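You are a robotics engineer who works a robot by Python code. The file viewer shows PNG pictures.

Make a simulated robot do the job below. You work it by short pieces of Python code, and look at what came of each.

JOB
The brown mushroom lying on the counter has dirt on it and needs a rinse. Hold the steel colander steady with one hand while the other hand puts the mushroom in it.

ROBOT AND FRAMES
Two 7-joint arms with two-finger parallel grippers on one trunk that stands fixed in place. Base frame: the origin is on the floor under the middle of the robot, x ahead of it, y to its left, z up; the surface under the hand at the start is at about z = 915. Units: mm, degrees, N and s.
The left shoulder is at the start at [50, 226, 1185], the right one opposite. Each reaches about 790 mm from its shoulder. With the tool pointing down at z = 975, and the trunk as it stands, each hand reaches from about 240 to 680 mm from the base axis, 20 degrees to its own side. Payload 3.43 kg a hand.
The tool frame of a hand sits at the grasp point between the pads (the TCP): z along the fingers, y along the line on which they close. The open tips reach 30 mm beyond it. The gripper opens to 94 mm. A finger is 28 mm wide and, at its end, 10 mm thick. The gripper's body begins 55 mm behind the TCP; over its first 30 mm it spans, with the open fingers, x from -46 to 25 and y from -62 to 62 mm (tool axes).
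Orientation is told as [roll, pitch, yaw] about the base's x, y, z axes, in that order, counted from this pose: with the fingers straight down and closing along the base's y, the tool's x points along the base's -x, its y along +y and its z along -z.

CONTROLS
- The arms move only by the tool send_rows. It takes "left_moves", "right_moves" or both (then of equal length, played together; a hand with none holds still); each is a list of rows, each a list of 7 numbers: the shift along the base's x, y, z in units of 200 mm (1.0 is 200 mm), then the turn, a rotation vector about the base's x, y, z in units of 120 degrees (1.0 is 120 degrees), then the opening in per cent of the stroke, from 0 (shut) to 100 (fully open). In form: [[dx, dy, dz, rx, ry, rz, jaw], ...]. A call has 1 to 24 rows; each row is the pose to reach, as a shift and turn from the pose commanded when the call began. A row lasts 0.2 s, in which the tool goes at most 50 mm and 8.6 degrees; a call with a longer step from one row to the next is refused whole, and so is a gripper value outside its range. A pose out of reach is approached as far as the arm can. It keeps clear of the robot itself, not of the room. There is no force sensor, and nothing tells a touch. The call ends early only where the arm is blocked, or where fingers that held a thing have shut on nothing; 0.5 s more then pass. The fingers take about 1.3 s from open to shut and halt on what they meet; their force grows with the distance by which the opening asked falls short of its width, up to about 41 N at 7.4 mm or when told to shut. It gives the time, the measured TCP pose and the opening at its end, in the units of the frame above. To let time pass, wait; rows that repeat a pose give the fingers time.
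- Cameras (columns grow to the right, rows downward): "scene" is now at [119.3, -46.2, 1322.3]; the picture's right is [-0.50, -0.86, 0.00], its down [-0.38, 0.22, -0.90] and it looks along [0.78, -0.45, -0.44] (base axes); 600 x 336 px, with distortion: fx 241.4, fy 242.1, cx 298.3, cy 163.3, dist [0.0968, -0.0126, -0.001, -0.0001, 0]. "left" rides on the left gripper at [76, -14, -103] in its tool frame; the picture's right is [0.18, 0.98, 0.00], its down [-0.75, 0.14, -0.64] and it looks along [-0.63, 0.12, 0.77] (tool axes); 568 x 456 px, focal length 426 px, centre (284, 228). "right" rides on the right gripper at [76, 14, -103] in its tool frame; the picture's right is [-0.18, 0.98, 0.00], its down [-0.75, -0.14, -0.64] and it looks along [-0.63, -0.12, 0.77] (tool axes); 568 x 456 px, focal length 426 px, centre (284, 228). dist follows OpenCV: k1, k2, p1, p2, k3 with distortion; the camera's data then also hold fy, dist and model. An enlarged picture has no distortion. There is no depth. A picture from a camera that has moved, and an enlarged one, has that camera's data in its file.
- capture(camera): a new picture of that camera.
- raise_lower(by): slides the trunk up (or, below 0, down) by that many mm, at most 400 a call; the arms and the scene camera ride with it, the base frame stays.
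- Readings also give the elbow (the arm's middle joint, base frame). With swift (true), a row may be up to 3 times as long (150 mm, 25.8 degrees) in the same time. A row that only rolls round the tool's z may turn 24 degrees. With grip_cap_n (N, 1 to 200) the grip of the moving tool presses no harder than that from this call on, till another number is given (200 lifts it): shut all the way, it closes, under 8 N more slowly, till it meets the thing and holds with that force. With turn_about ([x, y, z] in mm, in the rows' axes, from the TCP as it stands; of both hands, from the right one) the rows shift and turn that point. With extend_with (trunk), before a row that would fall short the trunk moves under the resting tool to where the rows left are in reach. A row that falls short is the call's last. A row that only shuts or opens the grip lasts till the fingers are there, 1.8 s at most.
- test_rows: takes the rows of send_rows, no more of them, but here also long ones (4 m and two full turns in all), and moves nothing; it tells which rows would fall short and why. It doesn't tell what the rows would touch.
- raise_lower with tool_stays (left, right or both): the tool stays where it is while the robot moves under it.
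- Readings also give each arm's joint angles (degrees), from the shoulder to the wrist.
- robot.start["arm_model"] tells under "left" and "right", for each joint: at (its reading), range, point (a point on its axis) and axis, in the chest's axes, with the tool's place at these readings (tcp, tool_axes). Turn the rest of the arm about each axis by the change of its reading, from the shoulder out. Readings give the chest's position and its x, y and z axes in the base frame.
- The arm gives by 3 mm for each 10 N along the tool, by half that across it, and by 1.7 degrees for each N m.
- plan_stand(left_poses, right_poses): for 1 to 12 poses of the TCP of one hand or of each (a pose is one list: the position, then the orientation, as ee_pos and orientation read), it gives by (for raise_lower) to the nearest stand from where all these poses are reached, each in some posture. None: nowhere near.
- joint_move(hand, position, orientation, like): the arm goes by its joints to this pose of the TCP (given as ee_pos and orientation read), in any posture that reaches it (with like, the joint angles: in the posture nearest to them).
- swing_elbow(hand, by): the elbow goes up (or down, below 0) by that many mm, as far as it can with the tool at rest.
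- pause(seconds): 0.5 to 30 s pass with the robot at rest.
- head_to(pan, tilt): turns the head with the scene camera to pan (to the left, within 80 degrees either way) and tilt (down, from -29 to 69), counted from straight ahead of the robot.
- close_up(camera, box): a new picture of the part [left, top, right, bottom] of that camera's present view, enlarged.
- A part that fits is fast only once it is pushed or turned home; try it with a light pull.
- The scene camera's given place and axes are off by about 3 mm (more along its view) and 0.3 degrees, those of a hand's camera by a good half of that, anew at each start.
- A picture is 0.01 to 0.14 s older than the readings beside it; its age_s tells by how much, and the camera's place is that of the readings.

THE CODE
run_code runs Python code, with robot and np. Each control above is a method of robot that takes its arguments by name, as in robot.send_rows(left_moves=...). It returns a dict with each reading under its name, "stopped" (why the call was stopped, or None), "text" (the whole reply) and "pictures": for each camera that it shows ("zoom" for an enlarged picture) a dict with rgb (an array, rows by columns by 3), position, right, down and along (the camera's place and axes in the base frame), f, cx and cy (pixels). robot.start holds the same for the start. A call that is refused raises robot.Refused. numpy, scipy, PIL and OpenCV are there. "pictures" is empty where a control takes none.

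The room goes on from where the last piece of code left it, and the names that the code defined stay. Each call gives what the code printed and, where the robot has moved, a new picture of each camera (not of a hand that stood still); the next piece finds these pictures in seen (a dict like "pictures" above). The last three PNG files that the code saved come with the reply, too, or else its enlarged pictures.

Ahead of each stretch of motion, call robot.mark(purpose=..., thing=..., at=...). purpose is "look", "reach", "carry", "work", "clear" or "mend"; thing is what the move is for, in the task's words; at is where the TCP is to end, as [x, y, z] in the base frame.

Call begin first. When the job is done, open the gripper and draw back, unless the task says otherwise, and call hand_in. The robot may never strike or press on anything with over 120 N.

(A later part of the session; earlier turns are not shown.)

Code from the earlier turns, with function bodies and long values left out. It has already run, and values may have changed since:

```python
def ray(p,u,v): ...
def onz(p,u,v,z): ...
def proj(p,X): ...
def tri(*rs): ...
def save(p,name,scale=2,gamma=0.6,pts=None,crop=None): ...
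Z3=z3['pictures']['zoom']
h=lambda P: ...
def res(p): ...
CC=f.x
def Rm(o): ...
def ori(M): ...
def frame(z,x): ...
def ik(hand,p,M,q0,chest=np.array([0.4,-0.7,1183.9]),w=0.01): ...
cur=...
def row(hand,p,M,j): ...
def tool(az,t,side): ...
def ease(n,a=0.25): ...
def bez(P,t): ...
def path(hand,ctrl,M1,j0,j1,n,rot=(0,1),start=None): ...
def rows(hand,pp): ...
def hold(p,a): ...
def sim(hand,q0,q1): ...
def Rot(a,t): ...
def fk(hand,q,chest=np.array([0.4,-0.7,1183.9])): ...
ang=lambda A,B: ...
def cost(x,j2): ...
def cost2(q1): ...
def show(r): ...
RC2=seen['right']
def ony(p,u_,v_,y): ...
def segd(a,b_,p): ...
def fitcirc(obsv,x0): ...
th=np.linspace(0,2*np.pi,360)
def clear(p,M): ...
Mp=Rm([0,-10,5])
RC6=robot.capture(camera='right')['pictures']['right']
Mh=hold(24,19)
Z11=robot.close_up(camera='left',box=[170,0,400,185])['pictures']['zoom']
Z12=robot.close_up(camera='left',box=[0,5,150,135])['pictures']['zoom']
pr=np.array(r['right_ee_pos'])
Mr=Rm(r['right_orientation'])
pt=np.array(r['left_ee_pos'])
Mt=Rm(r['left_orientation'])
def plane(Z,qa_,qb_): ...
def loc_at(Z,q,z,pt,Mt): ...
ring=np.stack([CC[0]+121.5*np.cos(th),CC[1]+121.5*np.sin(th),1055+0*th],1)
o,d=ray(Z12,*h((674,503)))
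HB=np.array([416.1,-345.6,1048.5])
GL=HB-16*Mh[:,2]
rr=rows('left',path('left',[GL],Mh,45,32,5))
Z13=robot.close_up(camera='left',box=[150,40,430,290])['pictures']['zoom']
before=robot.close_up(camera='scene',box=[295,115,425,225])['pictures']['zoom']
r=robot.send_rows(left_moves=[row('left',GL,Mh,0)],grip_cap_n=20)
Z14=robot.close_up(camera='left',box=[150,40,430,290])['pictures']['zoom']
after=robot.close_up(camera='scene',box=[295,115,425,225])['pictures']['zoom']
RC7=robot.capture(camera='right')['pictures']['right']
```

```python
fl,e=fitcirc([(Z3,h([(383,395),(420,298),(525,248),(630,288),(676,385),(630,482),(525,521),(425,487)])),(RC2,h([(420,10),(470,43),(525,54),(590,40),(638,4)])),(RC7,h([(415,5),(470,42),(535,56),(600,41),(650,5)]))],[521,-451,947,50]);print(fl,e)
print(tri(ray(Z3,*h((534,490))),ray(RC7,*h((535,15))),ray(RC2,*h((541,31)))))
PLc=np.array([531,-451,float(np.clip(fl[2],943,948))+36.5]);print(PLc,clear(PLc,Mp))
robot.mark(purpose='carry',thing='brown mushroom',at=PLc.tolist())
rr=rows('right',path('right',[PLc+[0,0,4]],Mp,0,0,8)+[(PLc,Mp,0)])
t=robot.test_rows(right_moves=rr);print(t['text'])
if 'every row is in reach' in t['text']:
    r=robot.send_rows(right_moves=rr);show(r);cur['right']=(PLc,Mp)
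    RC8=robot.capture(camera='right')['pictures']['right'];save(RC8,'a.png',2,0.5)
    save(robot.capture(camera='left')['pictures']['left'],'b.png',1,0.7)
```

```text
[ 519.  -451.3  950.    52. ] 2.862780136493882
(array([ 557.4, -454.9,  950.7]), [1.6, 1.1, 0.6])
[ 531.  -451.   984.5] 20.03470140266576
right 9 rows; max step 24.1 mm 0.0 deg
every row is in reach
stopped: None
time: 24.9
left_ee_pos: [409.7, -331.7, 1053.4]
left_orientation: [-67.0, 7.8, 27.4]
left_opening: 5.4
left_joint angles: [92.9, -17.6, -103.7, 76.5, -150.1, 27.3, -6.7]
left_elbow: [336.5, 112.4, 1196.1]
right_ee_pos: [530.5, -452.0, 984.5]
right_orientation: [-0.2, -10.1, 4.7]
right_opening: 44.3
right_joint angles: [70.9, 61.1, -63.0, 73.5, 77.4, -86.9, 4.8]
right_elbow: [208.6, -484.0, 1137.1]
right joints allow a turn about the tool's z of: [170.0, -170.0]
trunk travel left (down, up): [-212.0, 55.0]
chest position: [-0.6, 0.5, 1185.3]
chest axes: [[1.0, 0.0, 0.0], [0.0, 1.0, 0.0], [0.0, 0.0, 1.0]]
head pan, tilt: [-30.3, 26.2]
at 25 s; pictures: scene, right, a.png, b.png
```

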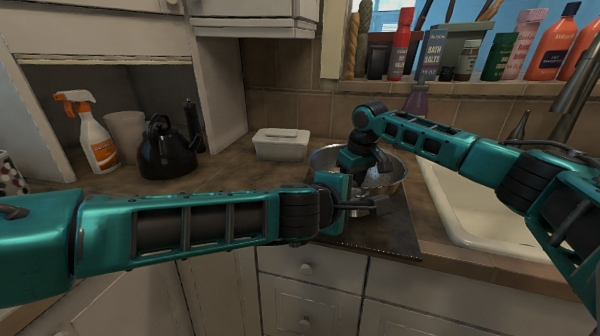

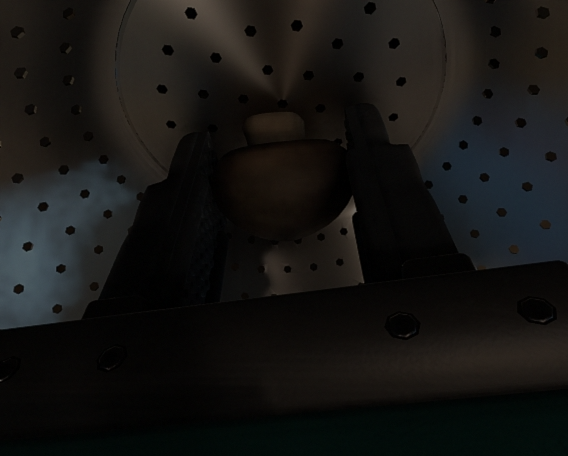

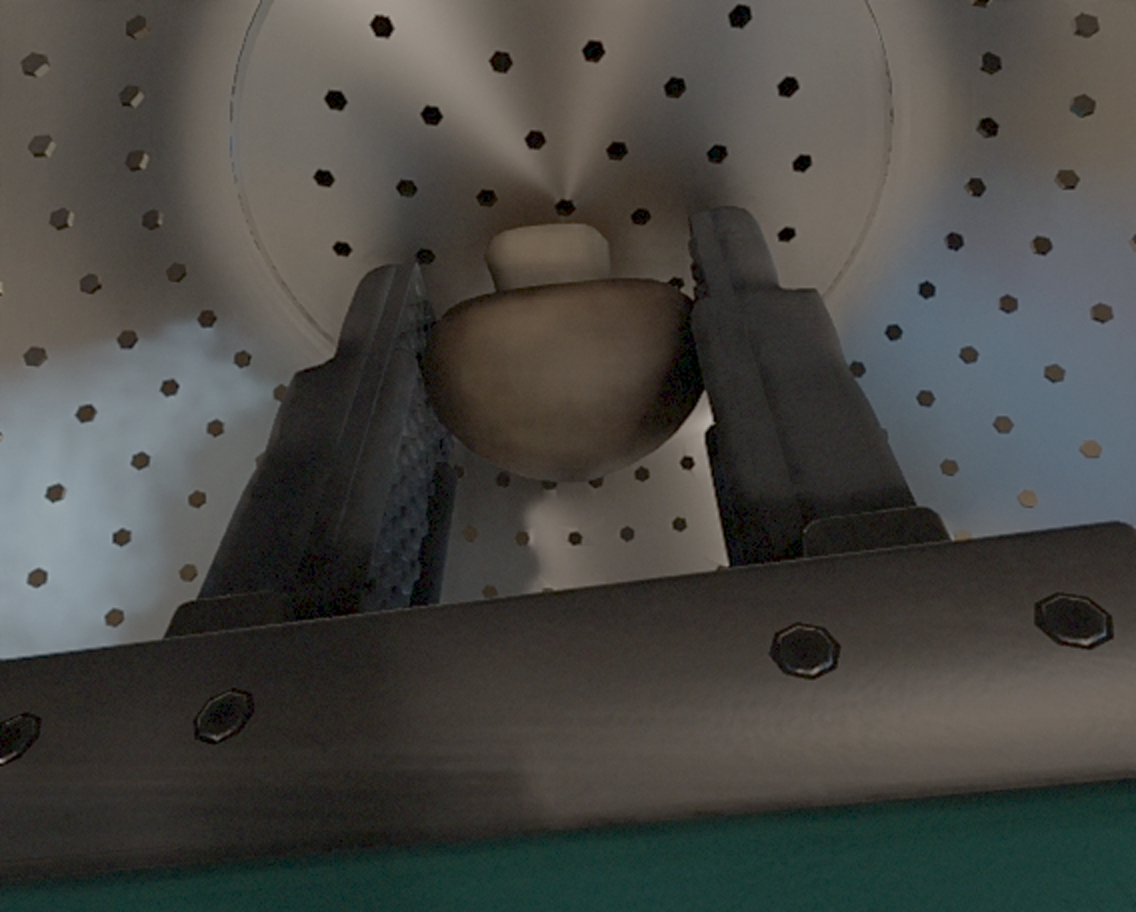

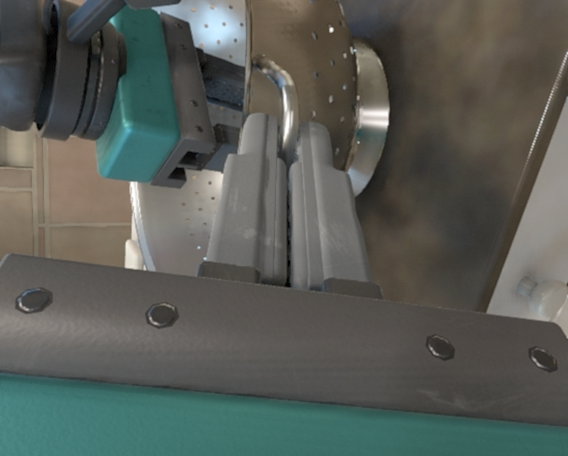

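```python
UP=np.array([500,-458,1190.]);Mu=Rm([0,-6,5])
robot.mark(purpose='clear',thing='brown mushroom',at=UP.tolist())
rr=rows('right',[(PLc,Mp,72)]+path('right',[PLc+[0,0,110],UP],Mu,72,72,9,rot=(0.4,1)))
t=robot.test_rows(right_moves=rr);print(t['text'])
if 'every row is in reach' in t['text']:
    r=robot.send_rows(right_moves=rr);show(r);cur['right']=(UP,Mu)
    RC9=robot.capture(camera='right')['pictures']['right'];save(RC9,'a.png',2,0.5)
```

```text
right 10 rows; max step 28.2 mm 0.9 deg
every row is in reach
stopped: None
time: 27.7
left_ee_pos: [409.7, -331.9, 1053.3]
left_orientation: [-67.0, 7.8, 27.4]
left_opening: 5.4
left_joint angles: [92.7, -17.6, -103.7, 76.5, -150.2, 27.4, -6.6]
left_elbow: [336.5, 112.4, 1196.1]
right_ee_pos: [501.4, -458.0, 1188.7]
right_orientation: [0.0, -6.0, 5.2]
right_opening: 68.2
right_joint angles: [102.6, 57.0, -69.9, 64.6, 82.4, -114.6, 1.6]
right_elbow: [225.9, -470.5, 1231.6]
right joints allow a turn about the tool's z of: [170.0, -170.0]
trunk travel left (down, up): [-212.0, 55.0]
chest position: [0.8, 1.6, 1185.9]
chest axes: [[1.0, 0.0, -0.0001], [0.0, 1.0, -0.0001], [0.0001, 0.0001, 1.0]]
head pan, tilt: [-30.3, 26.2]
at 28 s; pictures: scene, right, a.png
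```

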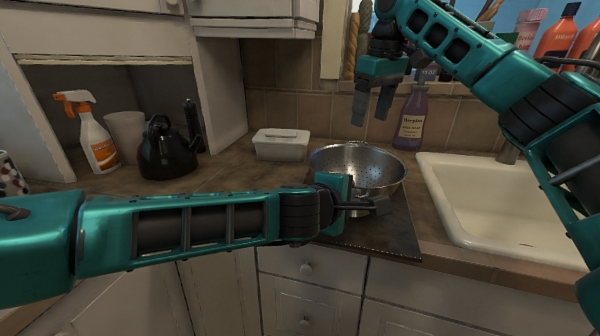

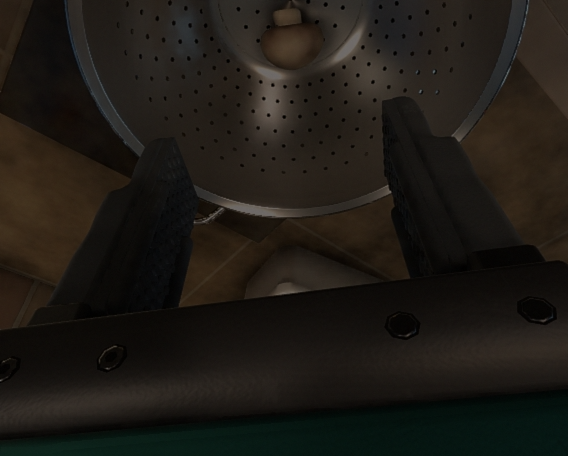

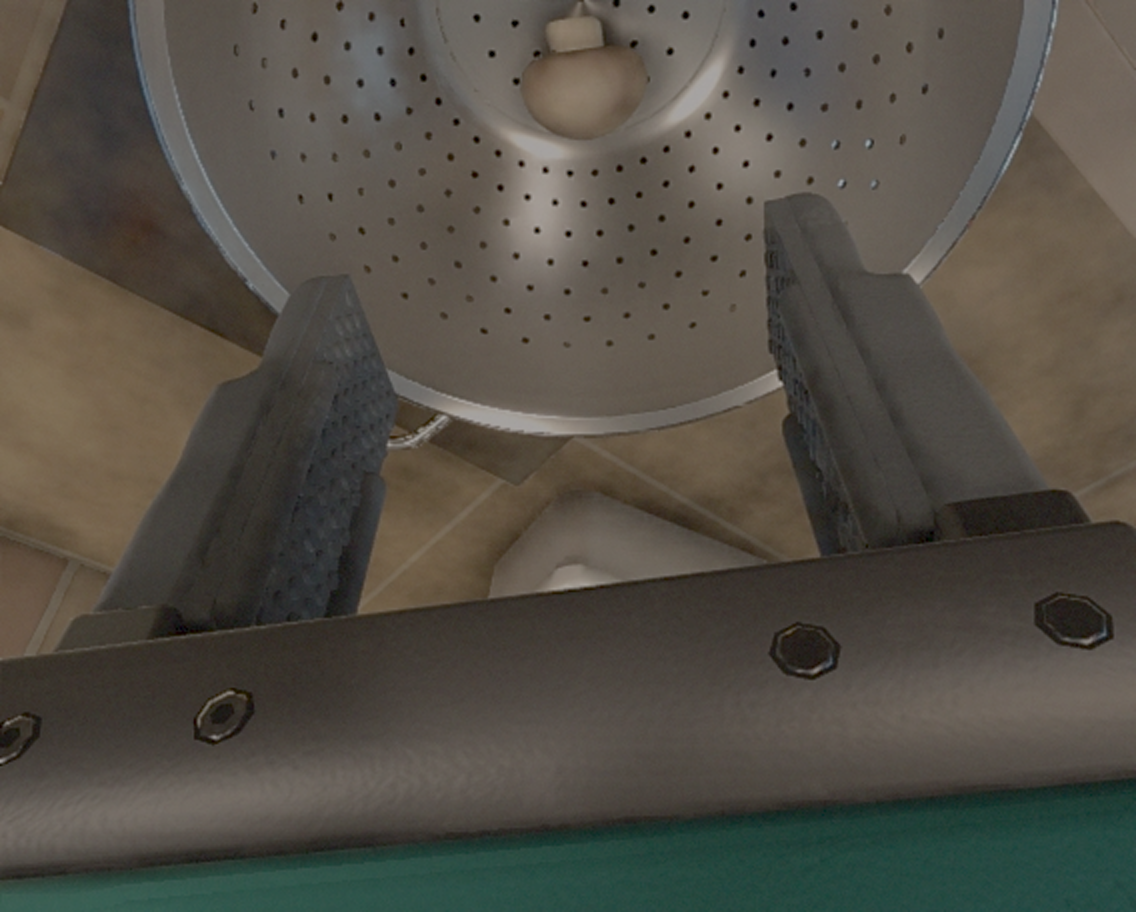

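```python
OUT=GL-140*Mh[:,2]+[10,0,15]
robot.mark(purpose='clear',thing='steel colander',at=OUT.tolist())
rr=rows('left',[(GL,Mh,38)]+path('left',[GL-80*Mh[:,2],OUT],Mh,38,85,7))
t=robot.test_rows(left_moves=rr);print(t['text'])
if 'every row is in reach' in t['text']:
    r=robot.send_rows(left_moves=rr);show(r);cur['left']=(OUT,Mh)
    RC10=robot.capture(camera='right')['pictures']['right'];save(RC10,'a.png',2,0.5,pts=proj(RC10,ring[::3]))
    Z15=robot.close_up(camera='scene',box=[200,110,440,270])['pictures']['zoom'];save(Z15,'b.png',2,0.7)
```

```text
left 8 rows; max step 24.7 mm 0.0 deg
every row is in reach
stopped: None
time: 30.6
left_ee_pos: [367.8, -215.6, 1123.3]
left_orientation: [-67.2, 7.9, 27.4]
left_opening: 79.9
left_joint angles: [103.5, 4.4, -98.6, 110.5, -147.8, 38.0, -1.9]
left_elbow: [347.3, 229.7, 1252.6]
right_ee_pos: [501.4, -458.2, 1188.5]
right_orientation: [0.0, -6.0, 5.2]
right_opening: 68.2
right_joint angles: [102.6, 56.9, -69.8, 64.5, 82.3, -114.7, 1.5]
right_elbow: [226.5, -470.4, 1229.0]
left joints allow a turn about the tool's z of: [200.0, -210.0]
trunk travel left (down, up): [-212.0, 55.0]
chest position: [0.1, -0.0, 1184.1]
chest axes: [[1.0, 0.0, 0.0], [0.0, 1.0, 0.0001], [0.0, -0.0001, 1.0]]
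head pan, tilt: [-30.3, 26.2]
at 31 s; pictures: scene, left, a.png, b.png
```

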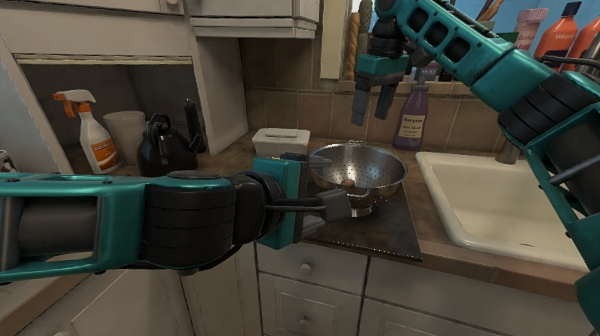

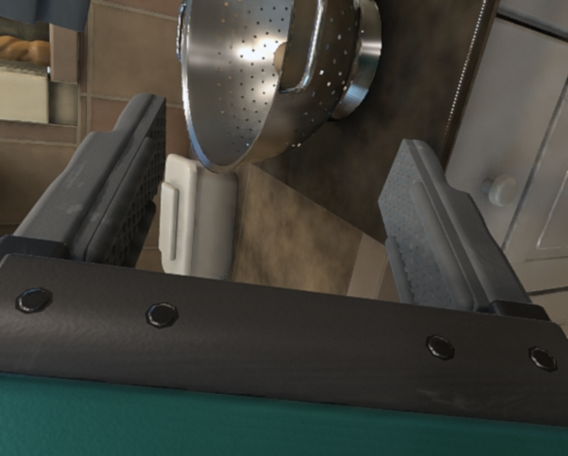

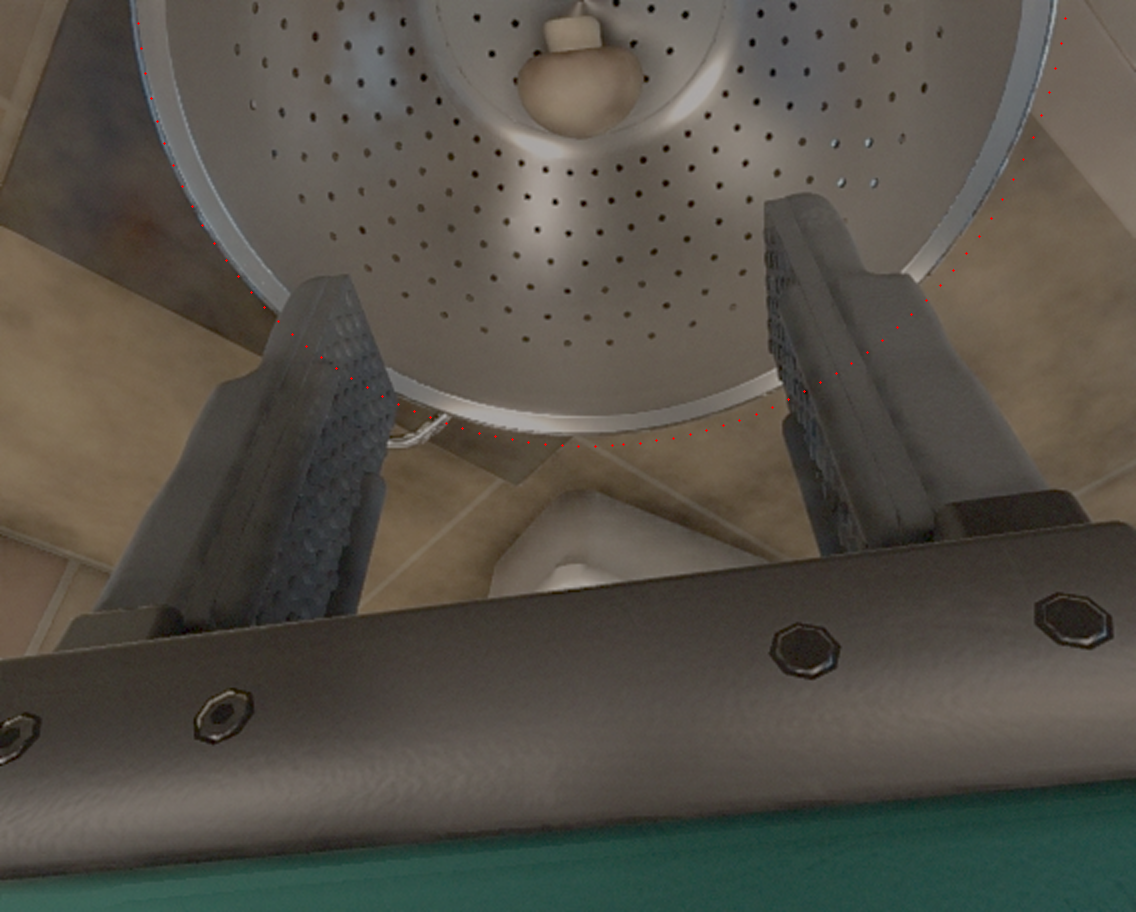

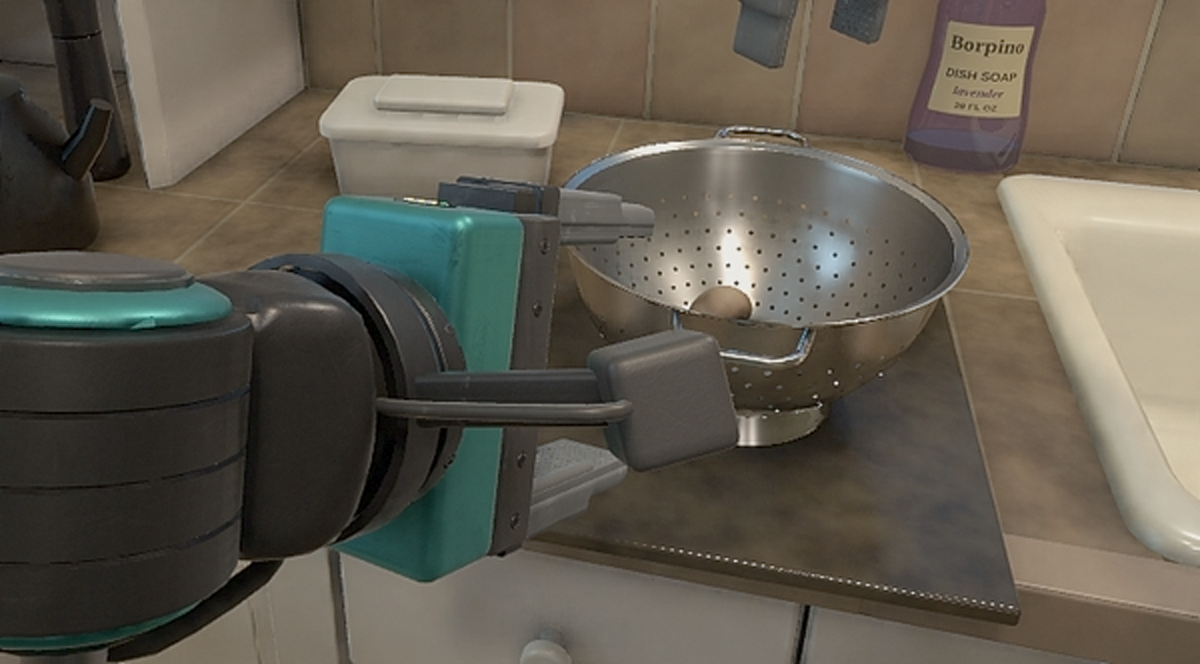

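```python
import time
a_=robot.close_up(camera='right',box=[220,0,360,100]);time.sleep(1.5);b_=robot.close_up(camera='right',box=[220,0,360,100])
save({'rgb':np.hstack([a_['pictures']['zoom']['rgb'],b_['pictures']['zoom']['rgb']])},'a.png',1,0.5)
```

```text
at 31 s; pictures: a.png
```

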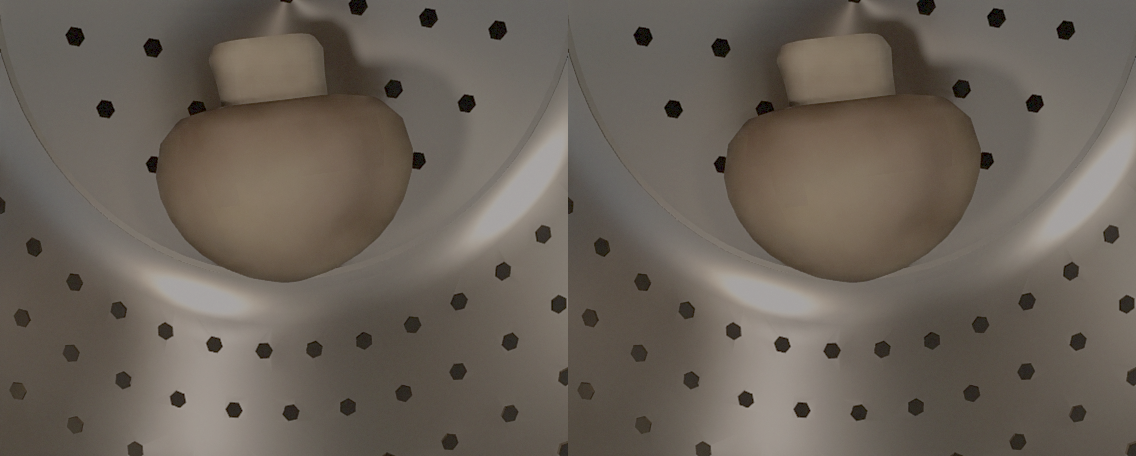

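Request:
hand_in()

```text
Handed in.
```

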